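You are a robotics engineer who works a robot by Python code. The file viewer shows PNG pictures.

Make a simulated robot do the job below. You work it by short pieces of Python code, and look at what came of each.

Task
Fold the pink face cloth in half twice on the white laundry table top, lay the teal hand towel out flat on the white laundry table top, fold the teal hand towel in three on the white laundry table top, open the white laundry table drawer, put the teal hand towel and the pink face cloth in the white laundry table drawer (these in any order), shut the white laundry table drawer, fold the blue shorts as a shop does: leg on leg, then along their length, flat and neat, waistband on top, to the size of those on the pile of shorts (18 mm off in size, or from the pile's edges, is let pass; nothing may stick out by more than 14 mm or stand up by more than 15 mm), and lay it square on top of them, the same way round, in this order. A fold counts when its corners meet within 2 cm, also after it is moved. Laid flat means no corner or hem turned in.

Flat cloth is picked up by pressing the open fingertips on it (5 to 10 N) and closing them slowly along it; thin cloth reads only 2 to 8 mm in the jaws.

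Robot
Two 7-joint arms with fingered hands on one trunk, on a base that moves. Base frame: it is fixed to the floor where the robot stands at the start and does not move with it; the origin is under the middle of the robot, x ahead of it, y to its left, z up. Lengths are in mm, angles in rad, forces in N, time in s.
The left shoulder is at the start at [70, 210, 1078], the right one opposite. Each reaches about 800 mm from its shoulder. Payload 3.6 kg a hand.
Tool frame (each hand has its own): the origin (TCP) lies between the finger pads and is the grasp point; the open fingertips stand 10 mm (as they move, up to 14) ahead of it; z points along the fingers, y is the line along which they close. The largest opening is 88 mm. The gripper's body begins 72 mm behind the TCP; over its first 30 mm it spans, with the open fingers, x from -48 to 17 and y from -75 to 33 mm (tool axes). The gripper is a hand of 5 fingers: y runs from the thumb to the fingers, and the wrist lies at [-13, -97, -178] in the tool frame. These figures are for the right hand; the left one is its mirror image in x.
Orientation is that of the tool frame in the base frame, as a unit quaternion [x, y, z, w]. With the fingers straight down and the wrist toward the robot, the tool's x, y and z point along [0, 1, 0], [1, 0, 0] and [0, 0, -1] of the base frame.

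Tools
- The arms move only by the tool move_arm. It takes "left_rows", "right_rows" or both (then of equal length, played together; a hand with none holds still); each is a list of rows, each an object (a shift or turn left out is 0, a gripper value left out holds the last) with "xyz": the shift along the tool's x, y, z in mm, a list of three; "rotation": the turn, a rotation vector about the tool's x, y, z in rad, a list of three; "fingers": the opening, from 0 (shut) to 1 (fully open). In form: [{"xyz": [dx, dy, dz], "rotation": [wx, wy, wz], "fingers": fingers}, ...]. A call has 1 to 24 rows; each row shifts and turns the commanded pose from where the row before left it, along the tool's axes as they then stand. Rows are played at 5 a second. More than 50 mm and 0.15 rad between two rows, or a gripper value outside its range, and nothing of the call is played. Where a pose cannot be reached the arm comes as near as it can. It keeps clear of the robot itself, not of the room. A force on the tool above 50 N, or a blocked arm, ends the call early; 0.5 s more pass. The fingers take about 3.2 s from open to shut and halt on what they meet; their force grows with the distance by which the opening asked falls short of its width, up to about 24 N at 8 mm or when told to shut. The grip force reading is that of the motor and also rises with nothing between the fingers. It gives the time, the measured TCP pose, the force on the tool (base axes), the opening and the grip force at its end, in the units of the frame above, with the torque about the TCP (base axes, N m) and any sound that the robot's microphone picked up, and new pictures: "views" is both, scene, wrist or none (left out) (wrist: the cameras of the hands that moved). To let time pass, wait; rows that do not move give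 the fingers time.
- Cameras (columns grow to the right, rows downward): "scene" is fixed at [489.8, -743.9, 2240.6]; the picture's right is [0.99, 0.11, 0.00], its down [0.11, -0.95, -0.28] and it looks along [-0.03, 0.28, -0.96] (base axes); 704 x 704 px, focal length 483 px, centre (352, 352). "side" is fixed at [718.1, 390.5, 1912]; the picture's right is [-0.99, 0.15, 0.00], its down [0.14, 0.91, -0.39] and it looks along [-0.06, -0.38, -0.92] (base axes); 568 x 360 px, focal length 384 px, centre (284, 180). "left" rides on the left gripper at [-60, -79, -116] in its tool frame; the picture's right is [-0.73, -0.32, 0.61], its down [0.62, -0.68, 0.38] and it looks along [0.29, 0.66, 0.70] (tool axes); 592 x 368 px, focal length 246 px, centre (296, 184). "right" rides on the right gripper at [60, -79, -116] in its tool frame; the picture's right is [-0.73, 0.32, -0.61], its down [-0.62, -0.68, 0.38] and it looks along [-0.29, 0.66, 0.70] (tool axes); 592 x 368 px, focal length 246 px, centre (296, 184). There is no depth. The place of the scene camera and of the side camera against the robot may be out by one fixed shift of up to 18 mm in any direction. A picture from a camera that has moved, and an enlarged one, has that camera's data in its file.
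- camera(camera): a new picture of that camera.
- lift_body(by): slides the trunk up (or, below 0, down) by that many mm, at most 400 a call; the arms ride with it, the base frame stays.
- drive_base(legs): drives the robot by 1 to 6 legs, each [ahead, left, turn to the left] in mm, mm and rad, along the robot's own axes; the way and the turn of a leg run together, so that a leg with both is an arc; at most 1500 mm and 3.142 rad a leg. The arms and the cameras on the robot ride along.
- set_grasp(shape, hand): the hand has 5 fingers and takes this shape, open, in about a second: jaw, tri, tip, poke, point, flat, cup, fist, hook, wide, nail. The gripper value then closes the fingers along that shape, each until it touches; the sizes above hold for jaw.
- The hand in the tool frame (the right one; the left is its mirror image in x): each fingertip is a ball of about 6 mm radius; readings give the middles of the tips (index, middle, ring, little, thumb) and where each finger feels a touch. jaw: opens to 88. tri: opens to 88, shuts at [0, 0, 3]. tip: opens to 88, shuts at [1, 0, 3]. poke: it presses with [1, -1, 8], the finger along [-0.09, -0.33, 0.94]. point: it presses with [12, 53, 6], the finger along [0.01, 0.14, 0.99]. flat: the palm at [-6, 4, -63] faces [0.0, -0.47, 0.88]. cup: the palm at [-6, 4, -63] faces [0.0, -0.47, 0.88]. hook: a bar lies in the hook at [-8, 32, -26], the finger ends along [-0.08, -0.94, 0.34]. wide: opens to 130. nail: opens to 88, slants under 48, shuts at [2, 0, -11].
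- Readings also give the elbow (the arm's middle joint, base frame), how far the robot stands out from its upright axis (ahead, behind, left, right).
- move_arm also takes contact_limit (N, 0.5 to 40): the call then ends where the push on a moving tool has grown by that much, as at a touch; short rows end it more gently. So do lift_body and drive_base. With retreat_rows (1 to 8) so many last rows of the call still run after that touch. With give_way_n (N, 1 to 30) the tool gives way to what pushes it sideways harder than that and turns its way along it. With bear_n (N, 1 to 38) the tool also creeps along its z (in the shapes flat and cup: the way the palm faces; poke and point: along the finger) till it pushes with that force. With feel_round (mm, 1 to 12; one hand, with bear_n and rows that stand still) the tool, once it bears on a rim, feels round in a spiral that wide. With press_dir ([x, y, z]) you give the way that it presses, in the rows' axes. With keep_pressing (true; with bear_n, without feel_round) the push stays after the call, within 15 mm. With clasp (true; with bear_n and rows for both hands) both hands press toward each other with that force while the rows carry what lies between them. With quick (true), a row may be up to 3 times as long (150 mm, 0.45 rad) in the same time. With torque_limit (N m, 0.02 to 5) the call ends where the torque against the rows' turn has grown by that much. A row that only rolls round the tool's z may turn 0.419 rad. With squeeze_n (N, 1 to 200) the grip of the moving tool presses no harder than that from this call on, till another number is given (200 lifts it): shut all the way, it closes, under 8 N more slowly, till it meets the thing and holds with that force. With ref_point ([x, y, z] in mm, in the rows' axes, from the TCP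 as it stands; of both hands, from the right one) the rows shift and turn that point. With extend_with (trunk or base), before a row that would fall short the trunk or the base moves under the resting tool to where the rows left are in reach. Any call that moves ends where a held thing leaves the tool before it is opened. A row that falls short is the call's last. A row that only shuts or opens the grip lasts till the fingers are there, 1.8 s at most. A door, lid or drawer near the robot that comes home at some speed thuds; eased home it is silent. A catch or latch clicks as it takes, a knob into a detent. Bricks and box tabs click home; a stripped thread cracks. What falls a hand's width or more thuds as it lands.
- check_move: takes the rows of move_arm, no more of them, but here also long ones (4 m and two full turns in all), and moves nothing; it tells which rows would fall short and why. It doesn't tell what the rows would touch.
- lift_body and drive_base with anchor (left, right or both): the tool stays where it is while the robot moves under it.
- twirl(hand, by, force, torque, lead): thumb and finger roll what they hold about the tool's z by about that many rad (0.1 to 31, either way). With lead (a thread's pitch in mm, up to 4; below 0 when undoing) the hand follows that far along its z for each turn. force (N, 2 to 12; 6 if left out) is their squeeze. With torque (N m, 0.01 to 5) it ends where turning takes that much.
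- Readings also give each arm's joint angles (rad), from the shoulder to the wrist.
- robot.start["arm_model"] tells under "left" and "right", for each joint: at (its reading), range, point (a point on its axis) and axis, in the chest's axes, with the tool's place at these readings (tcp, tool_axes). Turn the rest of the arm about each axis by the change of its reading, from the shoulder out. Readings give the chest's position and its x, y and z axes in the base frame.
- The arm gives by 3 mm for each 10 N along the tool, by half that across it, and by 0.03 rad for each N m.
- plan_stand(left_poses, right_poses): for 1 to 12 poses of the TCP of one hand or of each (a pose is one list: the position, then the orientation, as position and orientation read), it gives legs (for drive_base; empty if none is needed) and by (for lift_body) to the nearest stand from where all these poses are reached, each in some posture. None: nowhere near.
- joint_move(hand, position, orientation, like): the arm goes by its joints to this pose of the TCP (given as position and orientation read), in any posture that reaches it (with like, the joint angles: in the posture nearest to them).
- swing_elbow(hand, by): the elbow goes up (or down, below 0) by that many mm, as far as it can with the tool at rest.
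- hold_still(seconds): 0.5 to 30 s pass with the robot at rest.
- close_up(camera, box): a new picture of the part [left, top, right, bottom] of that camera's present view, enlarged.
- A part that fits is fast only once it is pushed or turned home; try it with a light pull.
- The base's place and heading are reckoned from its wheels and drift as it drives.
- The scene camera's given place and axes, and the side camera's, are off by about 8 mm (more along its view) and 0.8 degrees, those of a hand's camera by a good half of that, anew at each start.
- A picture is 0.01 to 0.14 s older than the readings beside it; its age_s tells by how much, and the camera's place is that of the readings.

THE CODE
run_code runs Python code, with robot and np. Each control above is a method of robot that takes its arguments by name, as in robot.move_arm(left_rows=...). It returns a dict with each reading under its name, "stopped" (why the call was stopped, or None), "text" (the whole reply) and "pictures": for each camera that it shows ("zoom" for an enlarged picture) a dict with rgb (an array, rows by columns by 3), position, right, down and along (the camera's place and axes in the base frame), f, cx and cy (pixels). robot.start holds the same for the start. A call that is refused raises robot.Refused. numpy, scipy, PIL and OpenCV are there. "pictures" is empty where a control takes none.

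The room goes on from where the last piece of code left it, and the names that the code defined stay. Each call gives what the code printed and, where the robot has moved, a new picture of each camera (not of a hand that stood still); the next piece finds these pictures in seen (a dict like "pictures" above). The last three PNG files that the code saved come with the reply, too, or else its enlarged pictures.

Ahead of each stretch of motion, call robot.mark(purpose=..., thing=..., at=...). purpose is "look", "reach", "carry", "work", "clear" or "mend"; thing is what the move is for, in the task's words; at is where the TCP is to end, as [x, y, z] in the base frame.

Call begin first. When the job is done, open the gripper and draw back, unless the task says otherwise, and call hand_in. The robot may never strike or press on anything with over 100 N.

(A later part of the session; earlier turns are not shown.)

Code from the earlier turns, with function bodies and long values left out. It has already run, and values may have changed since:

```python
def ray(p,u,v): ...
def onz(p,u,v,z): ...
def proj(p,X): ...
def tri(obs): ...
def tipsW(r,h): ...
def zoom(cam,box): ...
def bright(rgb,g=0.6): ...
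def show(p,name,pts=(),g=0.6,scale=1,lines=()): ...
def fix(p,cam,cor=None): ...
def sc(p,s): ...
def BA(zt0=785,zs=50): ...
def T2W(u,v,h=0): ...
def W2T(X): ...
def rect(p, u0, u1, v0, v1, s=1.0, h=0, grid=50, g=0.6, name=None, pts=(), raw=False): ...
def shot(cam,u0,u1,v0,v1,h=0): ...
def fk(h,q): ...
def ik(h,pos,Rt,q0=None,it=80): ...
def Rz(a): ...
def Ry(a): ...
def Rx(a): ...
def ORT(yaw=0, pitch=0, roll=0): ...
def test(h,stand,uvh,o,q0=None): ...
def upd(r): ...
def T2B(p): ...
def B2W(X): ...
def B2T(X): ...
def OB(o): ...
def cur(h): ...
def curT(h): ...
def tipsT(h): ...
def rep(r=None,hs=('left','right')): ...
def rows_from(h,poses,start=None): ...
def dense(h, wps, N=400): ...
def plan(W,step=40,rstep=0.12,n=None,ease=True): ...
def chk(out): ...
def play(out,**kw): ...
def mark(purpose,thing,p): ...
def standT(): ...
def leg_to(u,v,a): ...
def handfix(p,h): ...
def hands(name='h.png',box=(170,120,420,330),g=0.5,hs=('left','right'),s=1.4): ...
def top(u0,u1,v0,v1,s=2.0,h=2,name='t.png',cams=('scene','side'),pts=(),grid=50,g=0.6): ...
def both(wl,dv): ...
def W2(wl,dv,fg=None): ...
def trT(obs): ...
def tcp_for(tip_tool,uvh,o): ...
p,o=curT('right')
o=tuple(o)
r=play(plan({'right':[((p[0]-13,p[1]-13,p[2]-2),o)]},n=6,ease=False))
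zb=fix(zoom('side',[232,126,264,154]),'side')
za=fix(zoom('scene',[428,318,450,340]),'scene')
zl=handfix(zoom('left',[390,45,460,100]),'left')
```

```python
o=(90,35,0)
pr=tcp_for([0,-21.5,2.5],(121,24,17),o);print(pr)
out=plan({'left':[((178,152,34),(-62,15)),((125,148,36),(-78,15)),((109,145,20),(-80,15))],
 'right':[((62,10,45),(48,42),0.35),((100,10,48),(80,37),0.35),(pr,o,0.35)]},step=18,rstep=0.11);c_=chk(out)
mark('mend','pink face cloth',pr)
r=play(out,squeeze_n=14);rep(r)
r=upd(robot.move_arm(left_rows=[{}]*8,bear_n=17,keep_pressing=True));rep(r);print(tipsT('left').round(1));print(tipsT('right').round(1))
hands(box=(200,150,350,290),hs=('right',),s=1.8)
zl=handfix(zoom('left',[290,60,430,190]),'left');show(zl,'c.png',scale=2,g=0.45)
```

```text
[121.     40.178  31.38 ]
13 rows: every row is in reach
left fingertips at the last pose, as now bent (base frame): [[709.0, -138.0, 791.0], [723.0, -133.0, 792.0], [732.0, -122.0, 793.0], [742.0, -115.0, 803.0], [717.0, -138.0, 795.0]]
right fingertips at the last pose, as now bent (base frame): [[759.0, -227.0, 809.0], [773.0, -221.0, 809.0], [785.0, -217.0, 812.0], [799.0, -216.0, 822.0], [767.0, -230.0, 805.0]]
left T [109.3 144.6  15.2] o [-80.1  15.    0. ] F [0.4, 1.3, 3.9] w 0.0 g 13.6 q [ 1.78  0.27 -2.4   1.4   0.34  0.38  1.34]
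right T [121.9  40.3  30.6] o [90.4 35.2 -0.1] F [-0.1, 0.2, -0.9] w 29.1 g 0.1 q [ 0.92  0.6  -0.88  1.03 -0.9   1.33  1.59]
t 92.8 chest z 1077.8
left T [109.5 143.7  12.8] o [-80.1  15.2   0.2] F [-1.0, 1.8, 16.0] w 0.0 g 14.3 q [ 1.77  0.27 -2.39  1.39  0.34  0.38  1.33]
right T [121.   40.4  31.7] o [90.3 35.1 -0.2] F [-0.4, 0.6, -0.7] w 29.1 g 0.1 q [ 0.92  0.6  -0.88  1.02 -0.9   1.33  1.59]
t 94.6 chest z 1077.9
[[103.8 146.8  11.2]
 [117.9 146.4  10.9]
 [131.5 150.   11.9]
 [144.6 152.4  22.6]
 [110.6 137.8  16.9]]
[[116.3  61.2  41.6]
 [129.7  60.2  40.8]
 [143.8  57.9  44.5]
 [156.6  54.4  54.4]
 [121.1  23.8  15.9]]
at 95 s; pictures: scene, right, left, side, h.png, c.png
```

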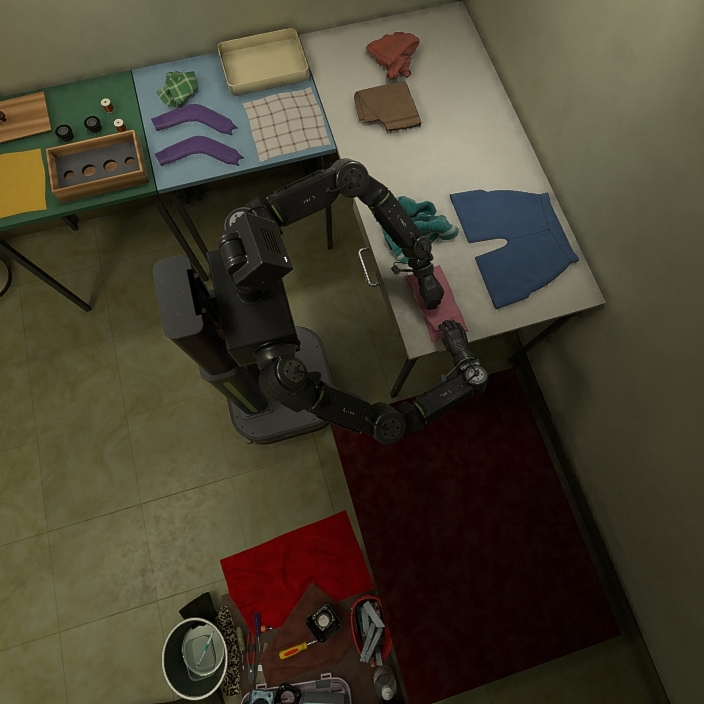

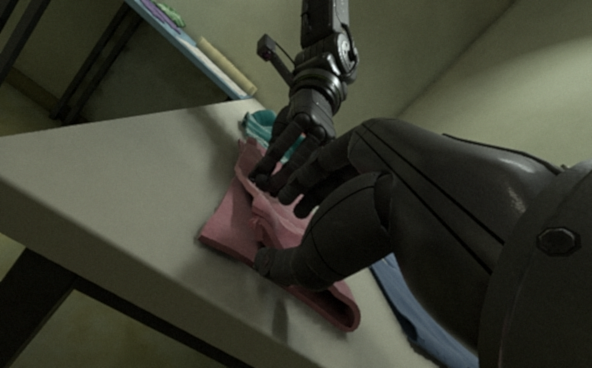

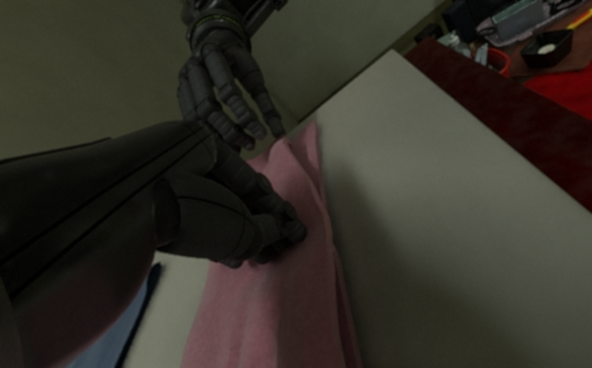

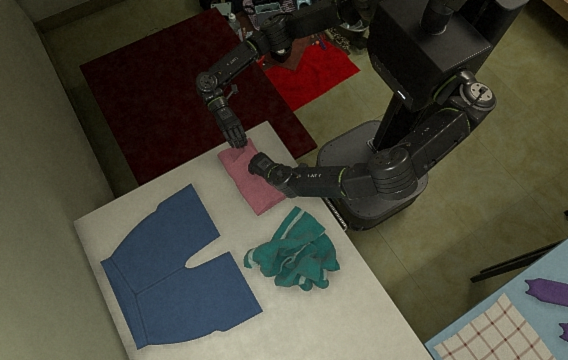

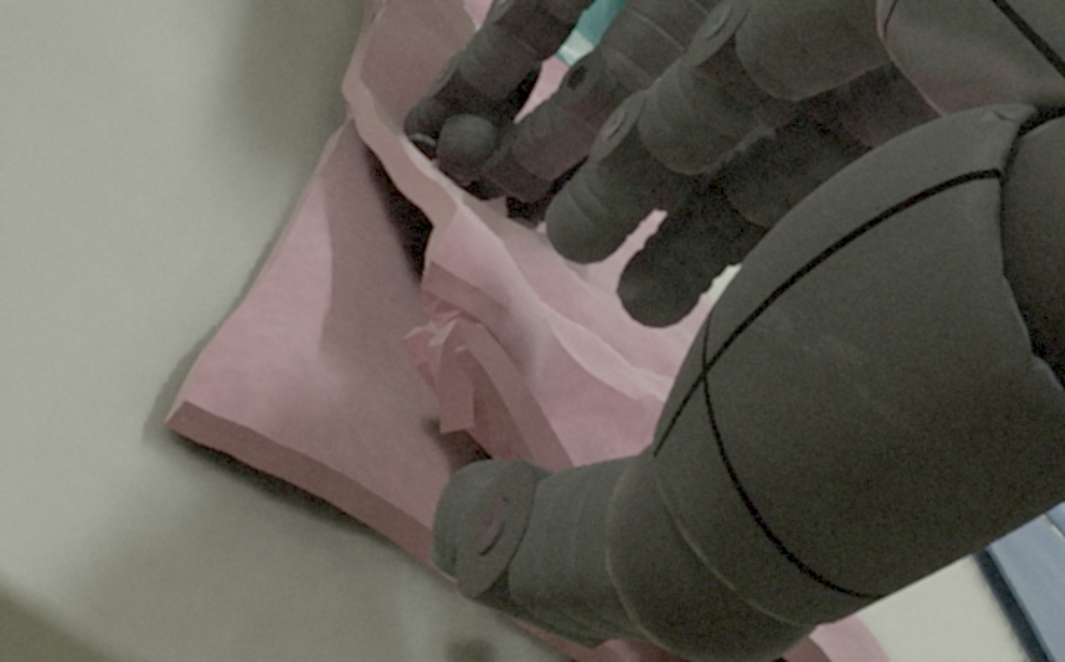

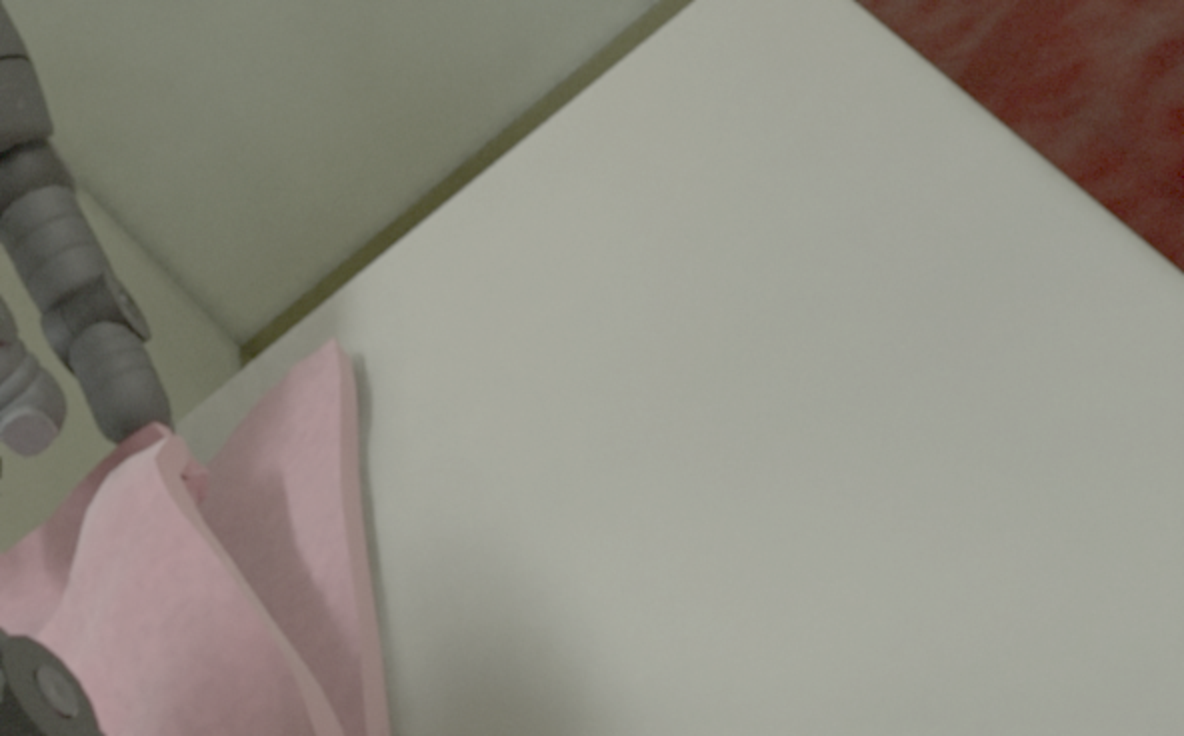

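```python
o=(90,35,0)
p2=tcp_for([0,-21.5,2.5],(119,51,14.5),o);p3=tcp_for([0,-8,2.5],(119,56,16),o)
print(p2,p3)
mark('mend','pink face cloth',p3)
r=play(plan({'right':[(p2,o,0.35)]},n=5,ease=False))
hands(box=(200,150,350,290),hs=('right',),s=1.8,name='h0.png')
out=plan({'right':[(p3,o)]},n=6,ease=False)
for i,row in enumerate(out['right_rows']): row['fingers']=[0.29,0.23,0.17,0.11,0.05,0][i]
out['right_rows']+=[{}]*3
r=play(out,squeeze_n=14);rep(r);print(tipsT('right').round(1))
hands(box=(200,150,350,290),hs=('right',),s=1.8)
zl=handfix(zoom('left',[230,90,350,190]),'left');show(zl,'c.png',scale=2,g=0.45)
```

```text
[119.     67.178  28.88 ] [119.     61.119  22.636]
left T [109.5 143.6  12.9] o [-80.1  15.2   0.2] F [-1.0, 1.8, 15.6] w 0.0 g 14.2 q [ 1.77  0.27 -2.39  1.39  0.34  0.38  1.33]
right T [119.   61.2  22.7] o [89.6 34.9  0.3] F [-0.3, 0.9, 0.5] w 0.0 g 14.0 q [ 0.94  0.59 -0.96  1.05 -0.86  1.25  1.6 ]
t 100.4 chest z 1077.4
[[116.9  67.   22.1]
 [128.7  64.2  19.7]
 [141.7  59.2  20.7]
 [155.1  56.   30.2]
 [120.6  58.4  16.9]]
at 101 s; pictures: scene, right, side, h0.png, h.png, c.png
```

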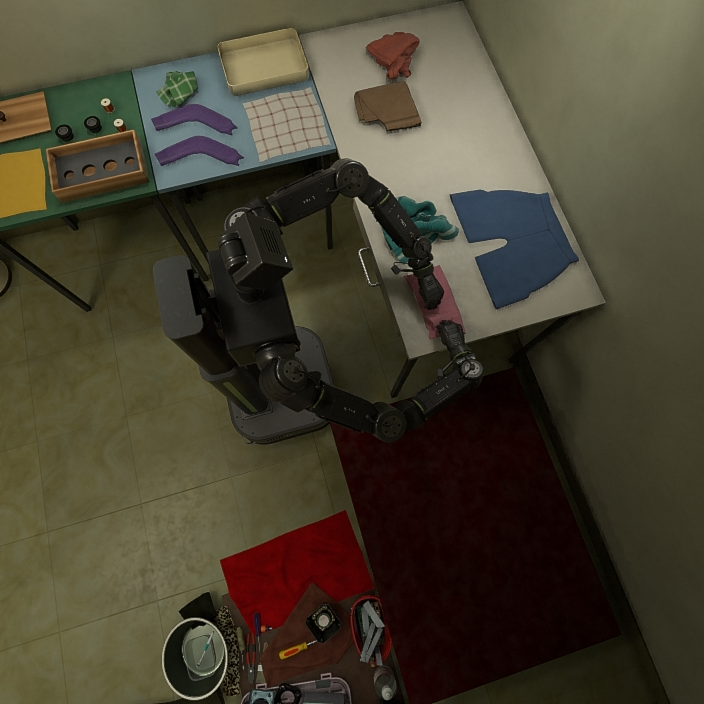

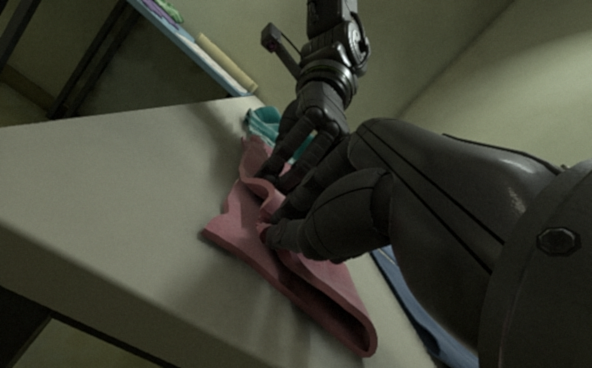

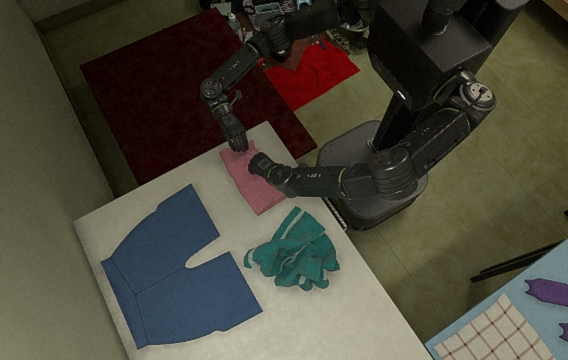

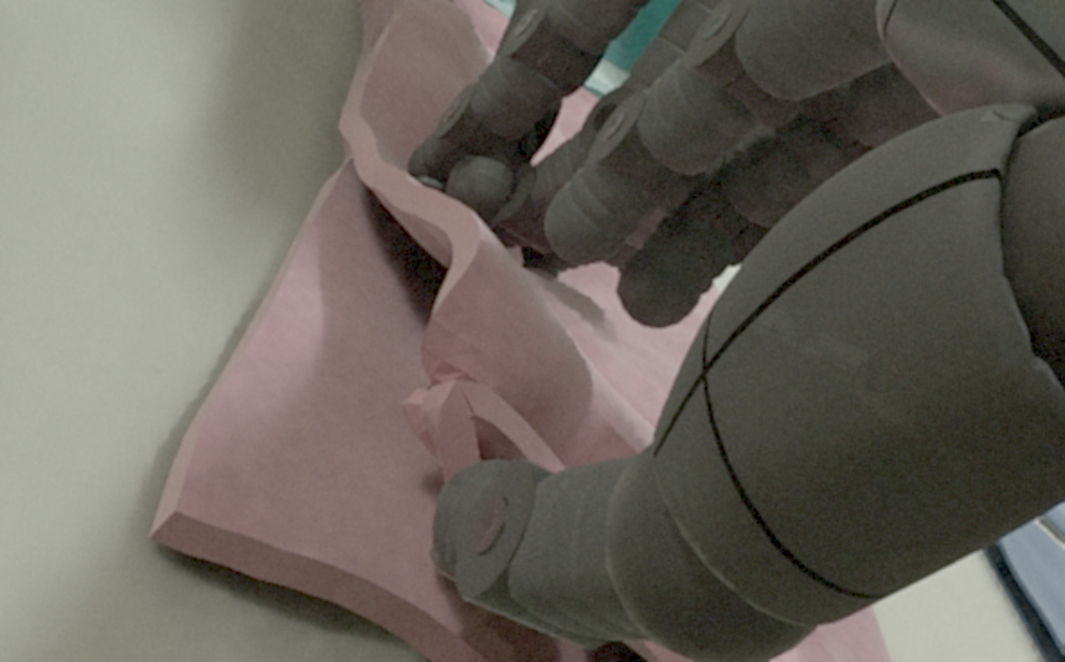

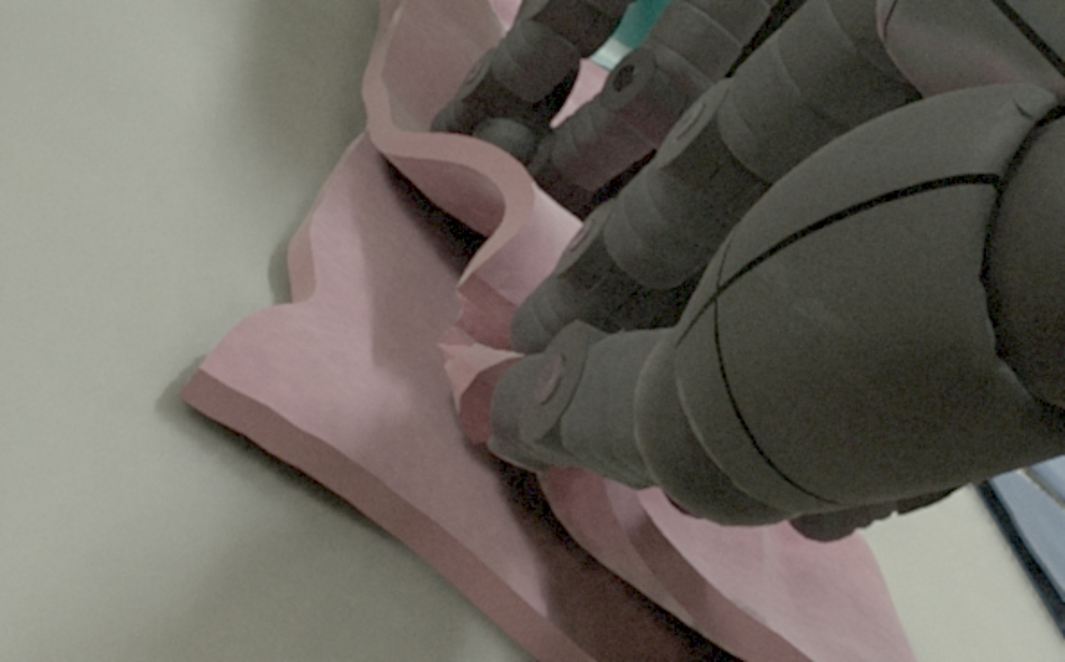

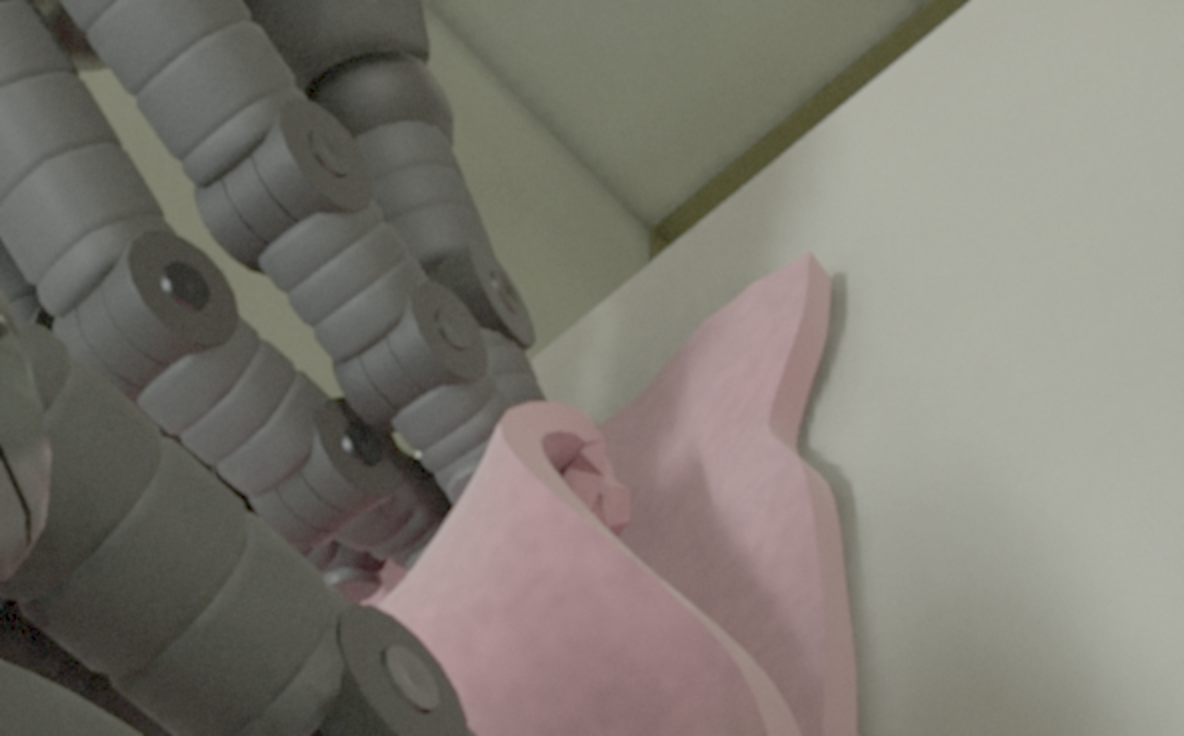

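```python
p,o=curT('right');o=tuple(o)
mark('mend','pink face cloth',(p[0]-4,p[1]-42,p[2]+5))
r=play(plan({'right':[((p[0]-1,p[1]-8,p[2]+5),o),((p[0]-4,p[1]-42,p[2]+5),o)]},n=10,ease=False),contact_limit=6);rep(r);print(tipsT('right').round(1))
hands(box=(200,150,350,290),hs=('right',),s=1.8)
zl=handfix(zoom('left',[230,80,350,180]),'left');show(zl,'c.png',scale=2,g=0.45)
zb=fix(zoom('side',[226,128,266,168]),'side');show(zb,'b.png',scale=2)
```

```text
STOPPED: stopped in row 10 (right hand): the force on the tool changed by as much as was asked; the commanded pose now lies on the row's line, as far along as the tool got
left T [109.4 142.9  12.8] o [-80.2  15.2   0.2] F [0.5, 0.0, 17.6] w 0.0 g 13.9 q [ 1.77  0.27 -2.39  1.39  0.34  0.38  1.33]
right T [115.   22.4  26.1] o [89.6 35.   0.5] F [-2.2, 5.2, -1.4] w 0.0 g 14.2 q [ 0.96  0.66 -1.    1.02 -0.78  1.31  1.54]
t 104.3 chest z 1077.4
[[112.9  28.9  25.7]
 [124.6  27.9  23.1]
 [137.7  20.5  24.1]
 [151.1  17.3  33.6]
 [116.6  19.6  20.3]]
at 105 s; pictures: scene, right, side, h.png, c.png, b.png
```

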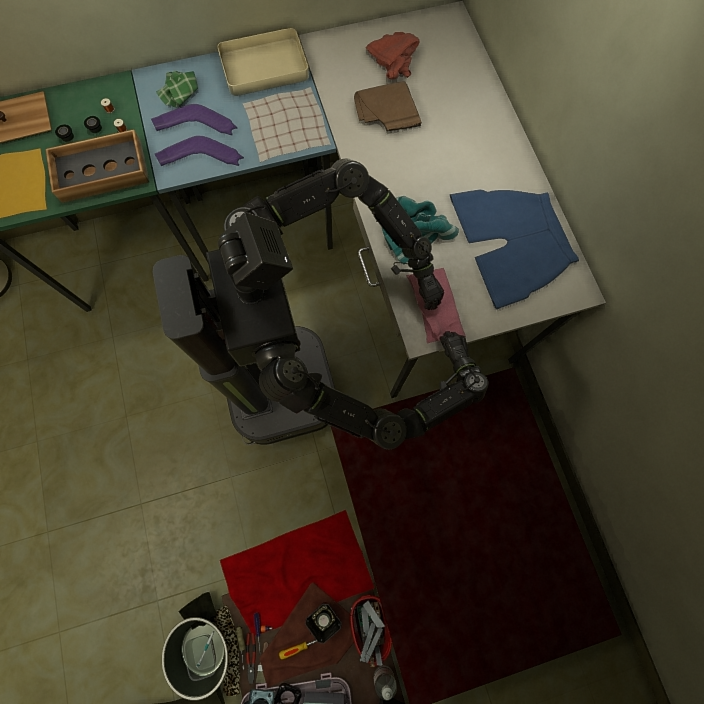

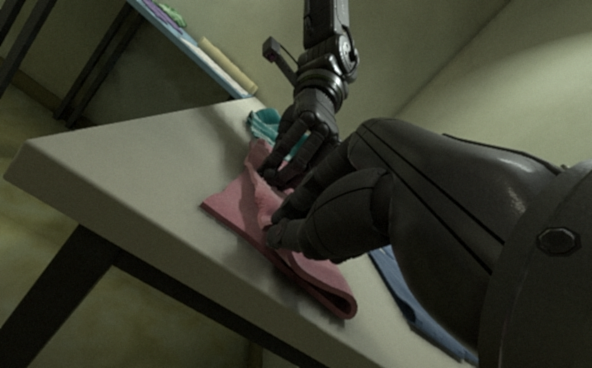

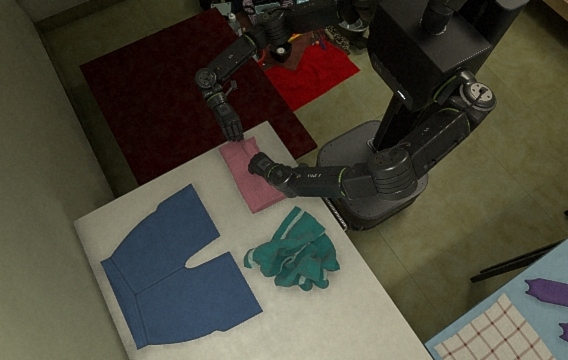

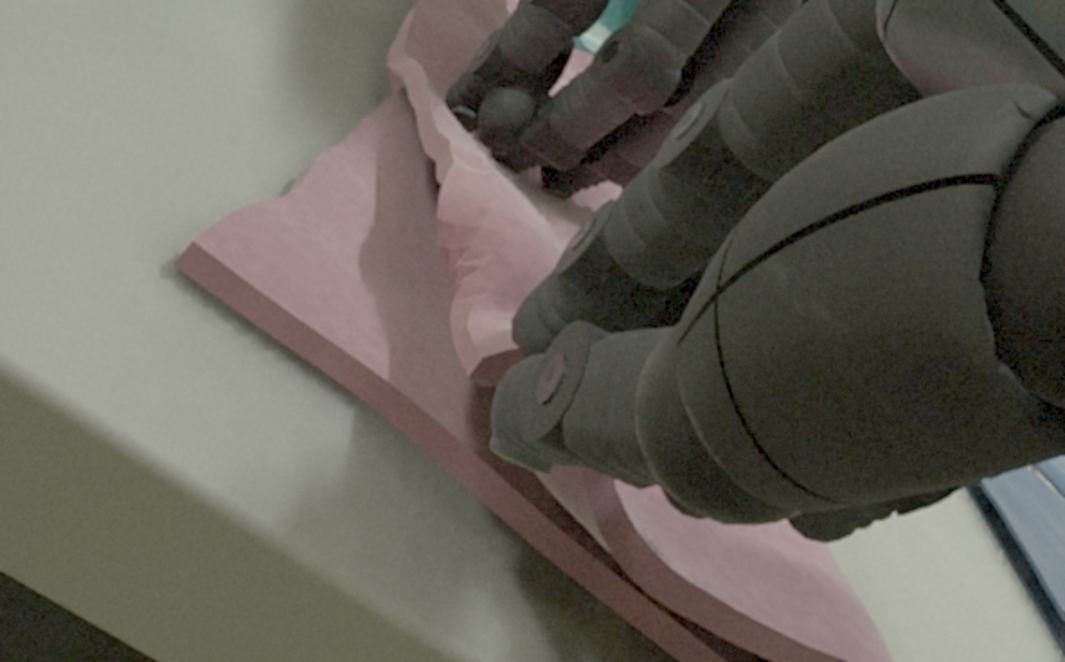

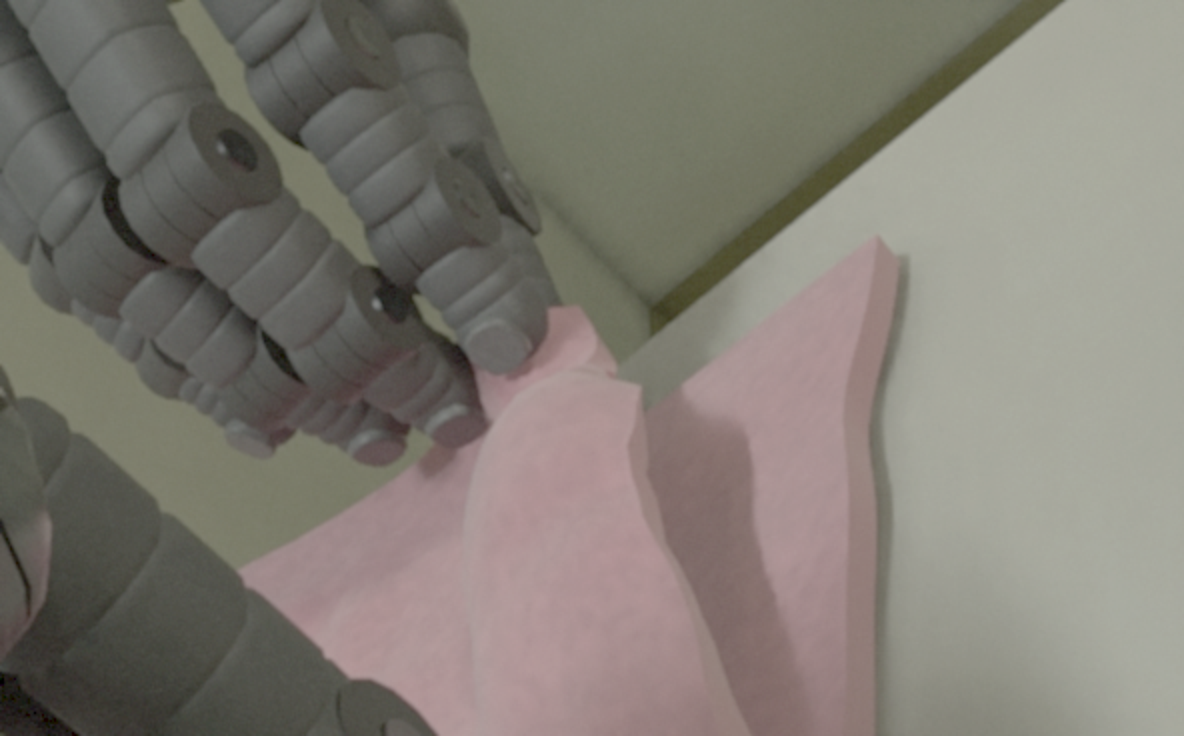

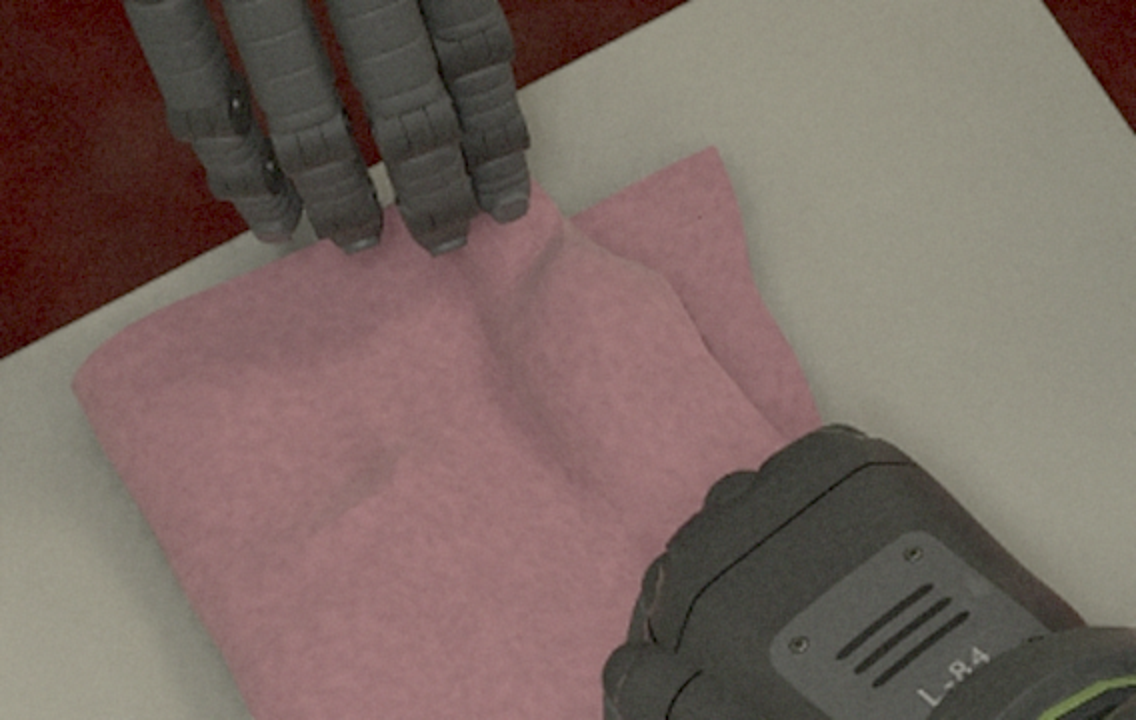

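```python
p,o=curT('right');o=tuple(o)
mark('mend','pink face cloth',(p[0]-4,p[1]+10,p[2]+4))
r=play(plan({'right':[((p[0]-3,p[1]+11,p[2]),o)]},n=3,ease=False))
hands(box=(200,150,350,290),hs=('right',),s=1.8,name='h0.png')
out=plan({'right':[((p[0]-4,p[1]+12,p[2]+5),o)]},n=4,ease=False)
for i,row in enumerate(out['right_rows']): row['fingers']=[0.15,0.2,0.25,0.25][i]
r=play(out);rep(r);print(tipsT('right').round(1))
hands(box=(200,150,350,290),hs=('right',),s=1.8)
zl=handfix(zoom('left',[230,80,350,180]),'left');show(zl,'c.png',scale=2,g=0.45)
```

```text
left T [109.5 142.9  12.7] o [-80.1  15.2   0.2] F [-0.1, 1.1, 17.2] w 0.0 g 13.7 q [ 1.77  0.27 -2.39  1.39  0.34  0.38  1.33]
right T [110.8  34.7  31. ] o [89.6 35.   0.5] F [-0.4, 0.2, -1.0] w 23.1 g 0.2 q [ 0.96  0.67 -1.01  1.09 -0.78  1.26  1.58]
t 107.6 chest z 1077.3
[[106.3  52.3  39.3]
 [120.2  51.9  39.2]
 [133.9  48.5  40.2]
 [147.1  44.9  50.6]
 [110.   21.2  19.1]]
at 108 s; pictures: scene, right, side, h0.png, h.png, c.png
```

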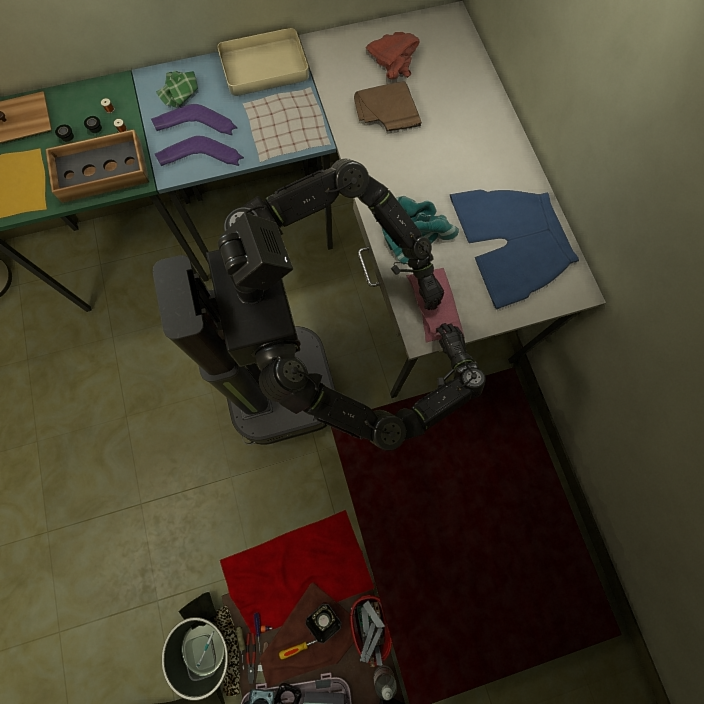

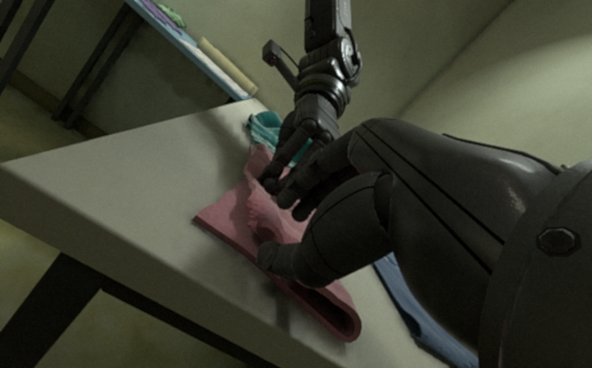

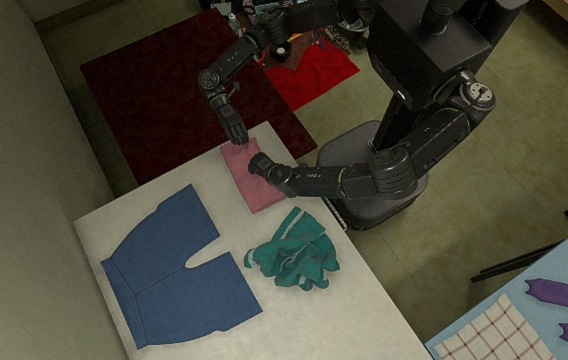

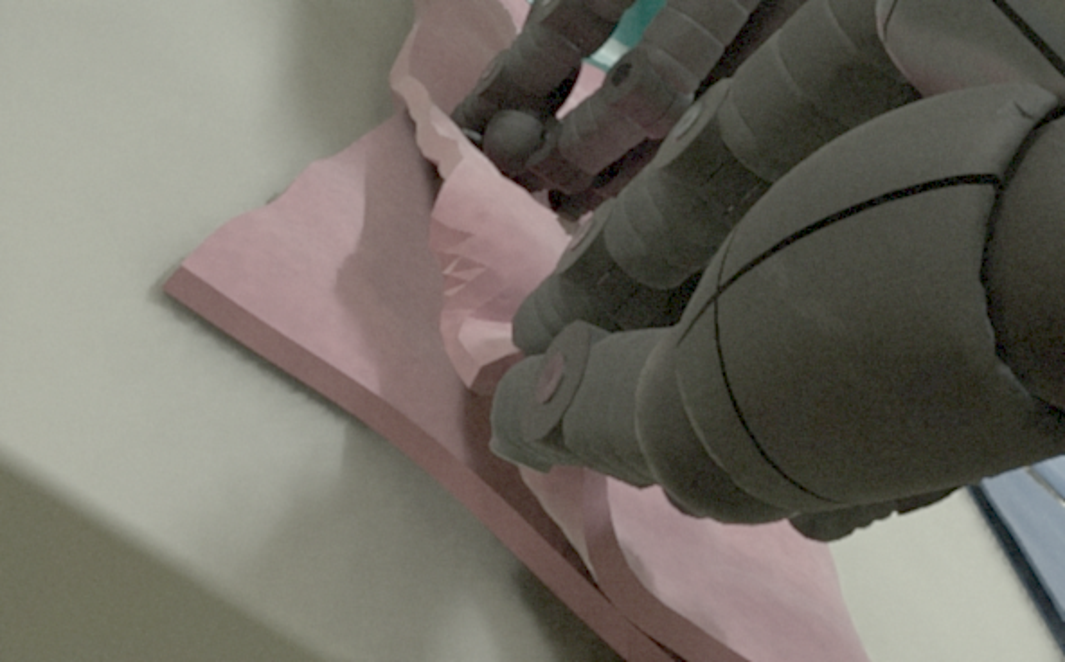

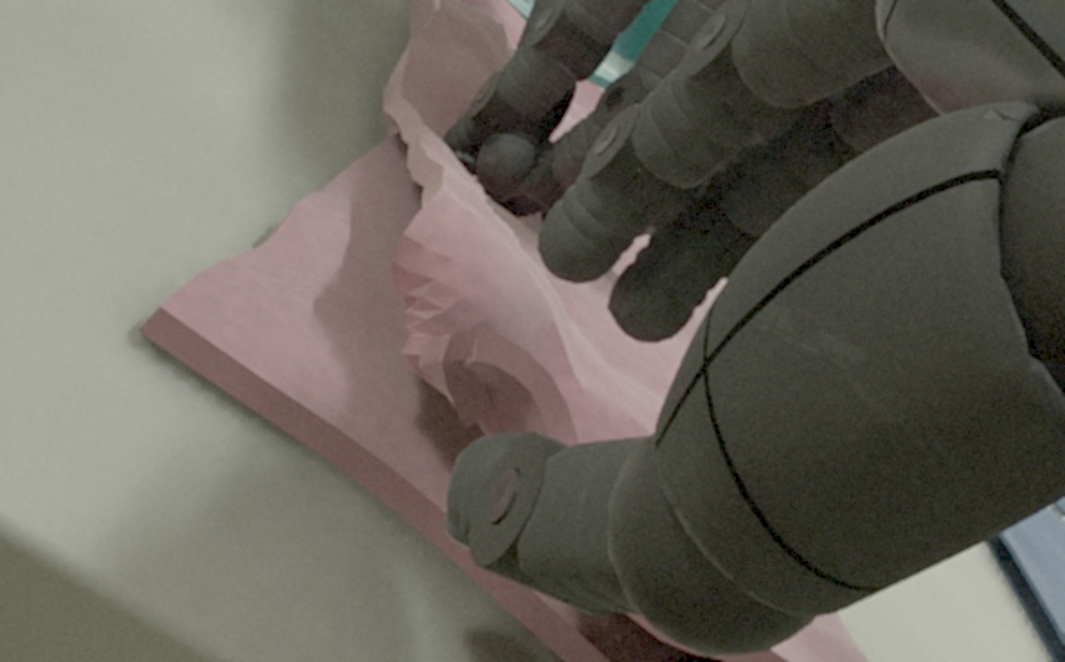

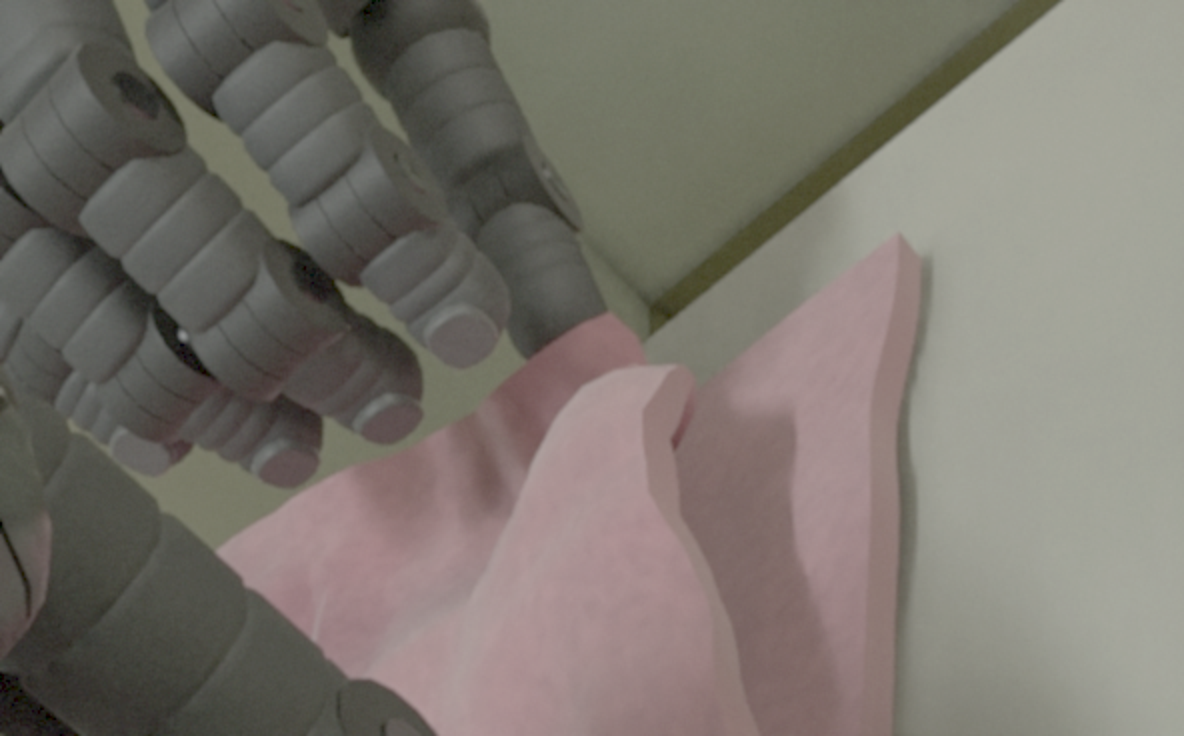

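```python
zr=handfix(zoom('right',[230,190,310,270]),'right');show(zr,'a.png',scale=2.2,g=0.45)
zb=fix(zoom('side',[228,130,262,158]),'side');show(zb,'b.png',scale=2)
za=fix(zoom('scene',[424,316,452,344]),'scene');show(za,'c.png',scale=1.3)
```

```text
at 108 s; pictures: a.png, b.png, c.png
```

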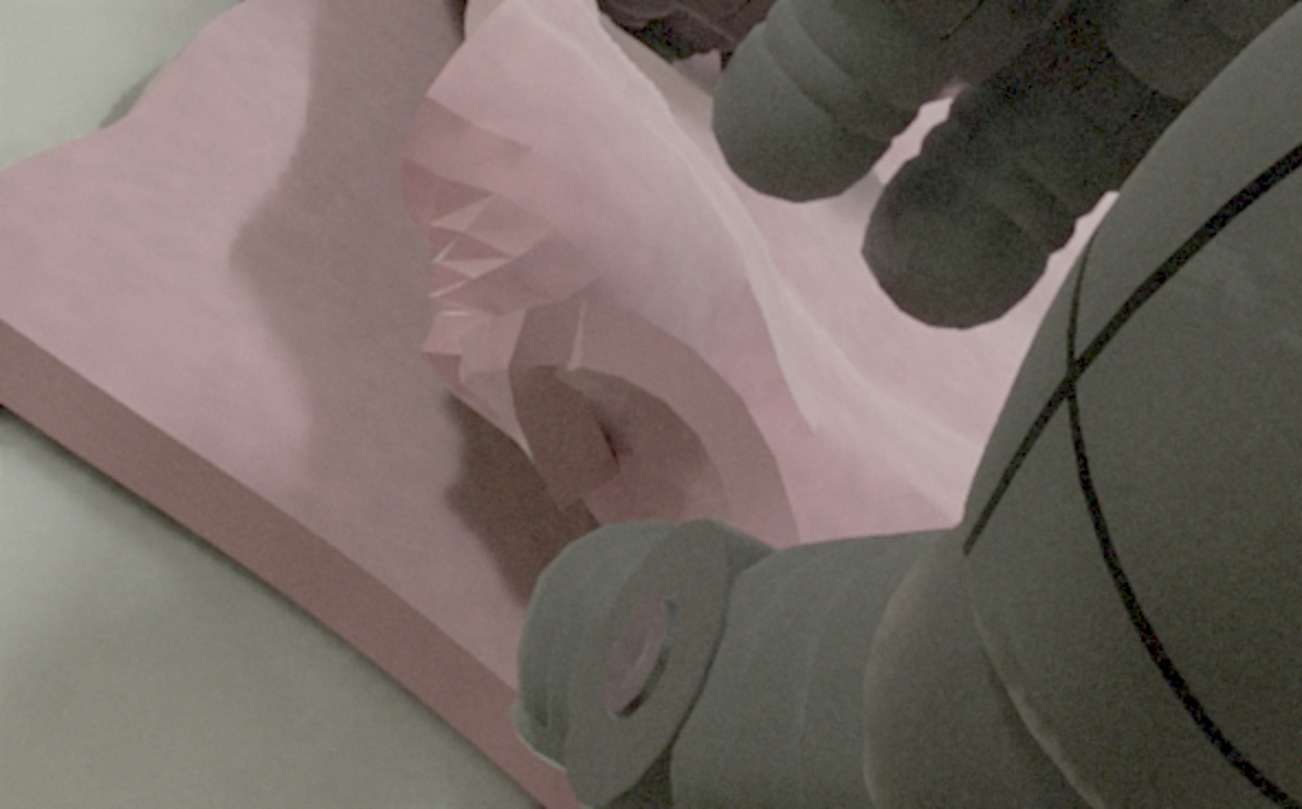

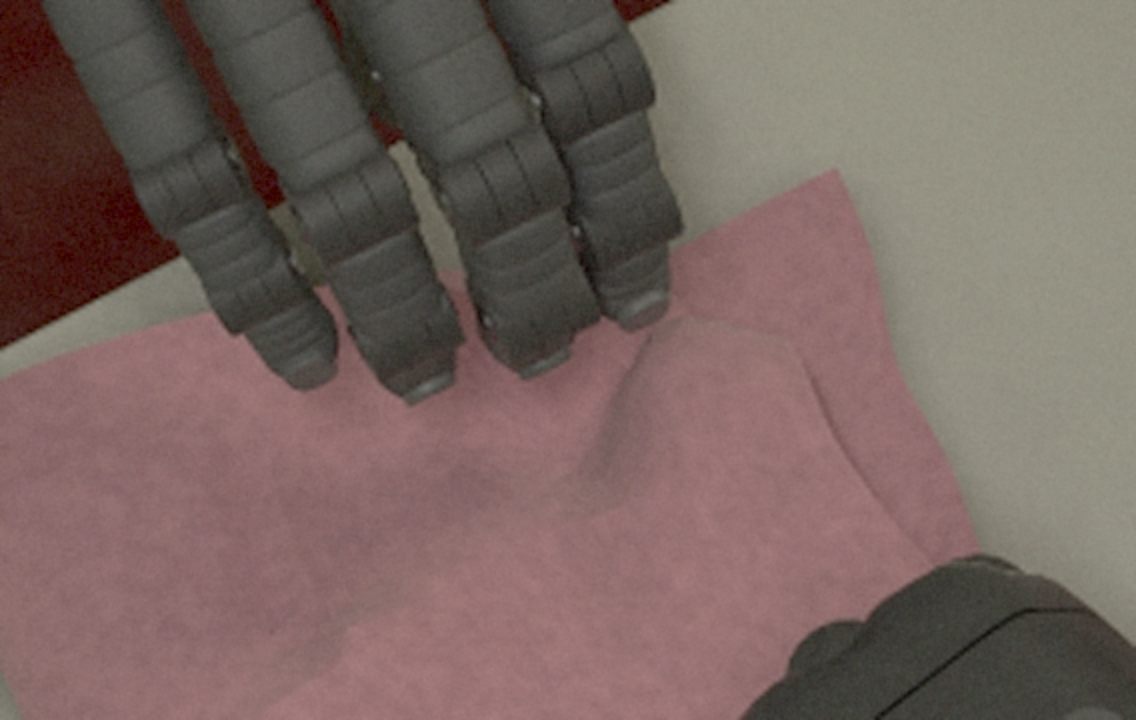

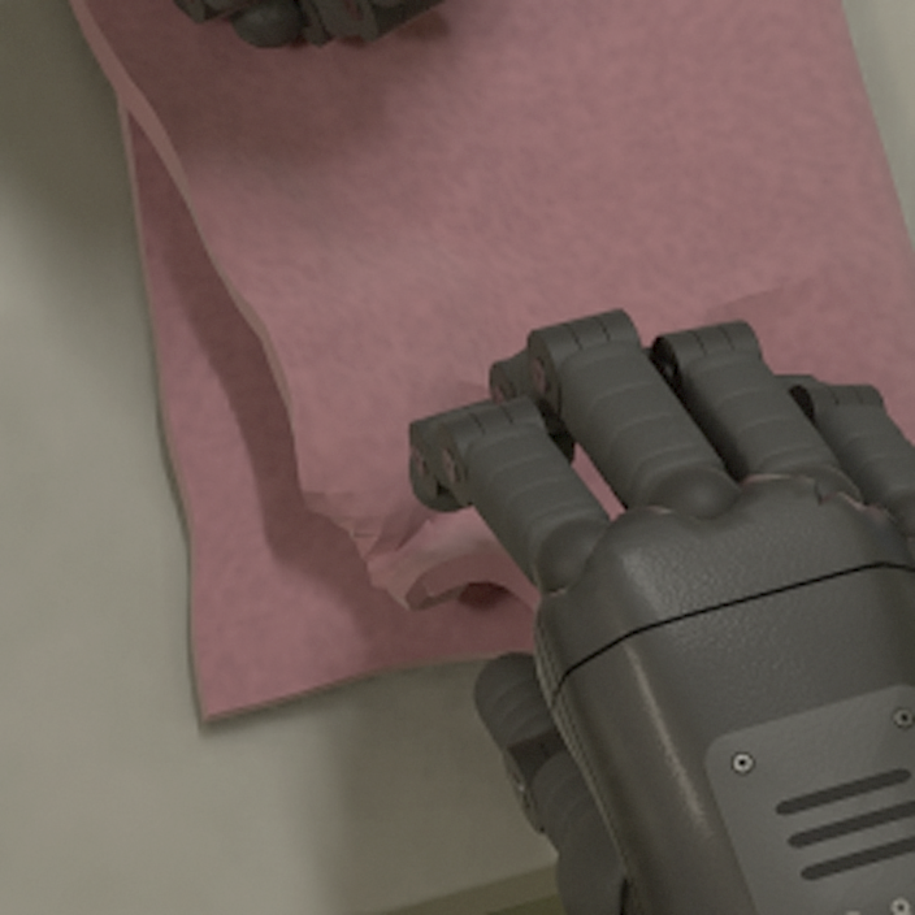

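```python
o=(90,35,0)
pr=tcp_for([0,-18,2.5],(129,22,16),o);pr2=tcp_for([0,-18,2.5],(129,54,14.5),o)
out=plan({'left':[((114,146,32),(-80,15)),((175,125,34),(-78,18)),((184,112,19),(-78,20))],
 'right':[((116,30,33),o,0.3),((124,30,32),o,0.3),(pr,o,0.3)]},step=18,rstep=0.11);c_=chk(out)
mark('mend','pink face cloth',pr2)
r=play(out);rep(r)
r=upd(robot.move_arm(left_rows=[{}]*7,bear_n=17,keep_pressing=True))
r=play(plan({'right':[(pr2,o,0.3)]},n=6,ease=False));rep(r);print(tipsT('left').round(1));print(tipsT('right').round(1))
hands(box=(200,150,350,290),hs=('right',),s=1.8)
zl=handfix(zoom('left',[290,60,440,190]),'left');show(zl,'c.png',scale=2,g=0.45)
```

```text
8 rows: every row is in reach
left fingertips at the last pose, as now bent (base frame): [[790.0, -137.0, 789.0], [803.0, -133.0, 789.0], [813.0, -123.0, 790.0], [823.0, -115.0, 801.0], [800.0, -142.0, 796.0]]
right fingertips at the last pose, as now bent (base frame): [[763.0, -216.0, 816.0], [776.0, -211.0, 816.0], [790.0, -207.0, 818.0], [803.0, -206.0, 828.0], [779.0, -242.0, 797.0]]
left T [185.  112.1  13.3] o [-77.8  19.7  -0.4] F [1.1, 0.8, 6.3] w 0.0 g 13.8 q [ 1.53  0.14 -2.15  0.86  0.    0.62  1.58]
right T [129.3  36.3  28. ] o [90.  34.7 -0.1] F [-0.4, 0.2, -0.4] w 26.7 g 0.0 q [ 0.99  0.61 -1.01  0.97 -0.8   1.31  1.54]
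t 110.5 chest z 1077.8
left T [185.5 110.9  12.2] o [-77.7  19.8  -0.3] F [-2.8, 2.0, 16.1] w 0.0 g 13.7 q [ 1.52  0.12 -2.14  0.83  0.    0.63  1.58]
right T [130.1  67.1  26.8] o [89.9 34.8 -0.2] F [-0.2, 0.1, -1.0] w 26.7 g 0.0 q [ 0.99  0.56 -1.02  0.99 -0.82  1.25  1.57]
t 114.7 chest z 1077.9
[[180.7 113.6  10.1]
 [193.  119.1  11.2]
 [207.2 118.   10.9]
 [220.1 121.8  21.4]
 [189.5 103.1  17.5]]
[[125.5  84.4  35.1]
 [138.9  84.7  34.7]
 [153.5  83.4  38.3]
 [166.1  79.   46.9]
 [130.2  51.4  13.7]]
at 115 s; pictures: scene, right, left, side, h.png, c.png
```

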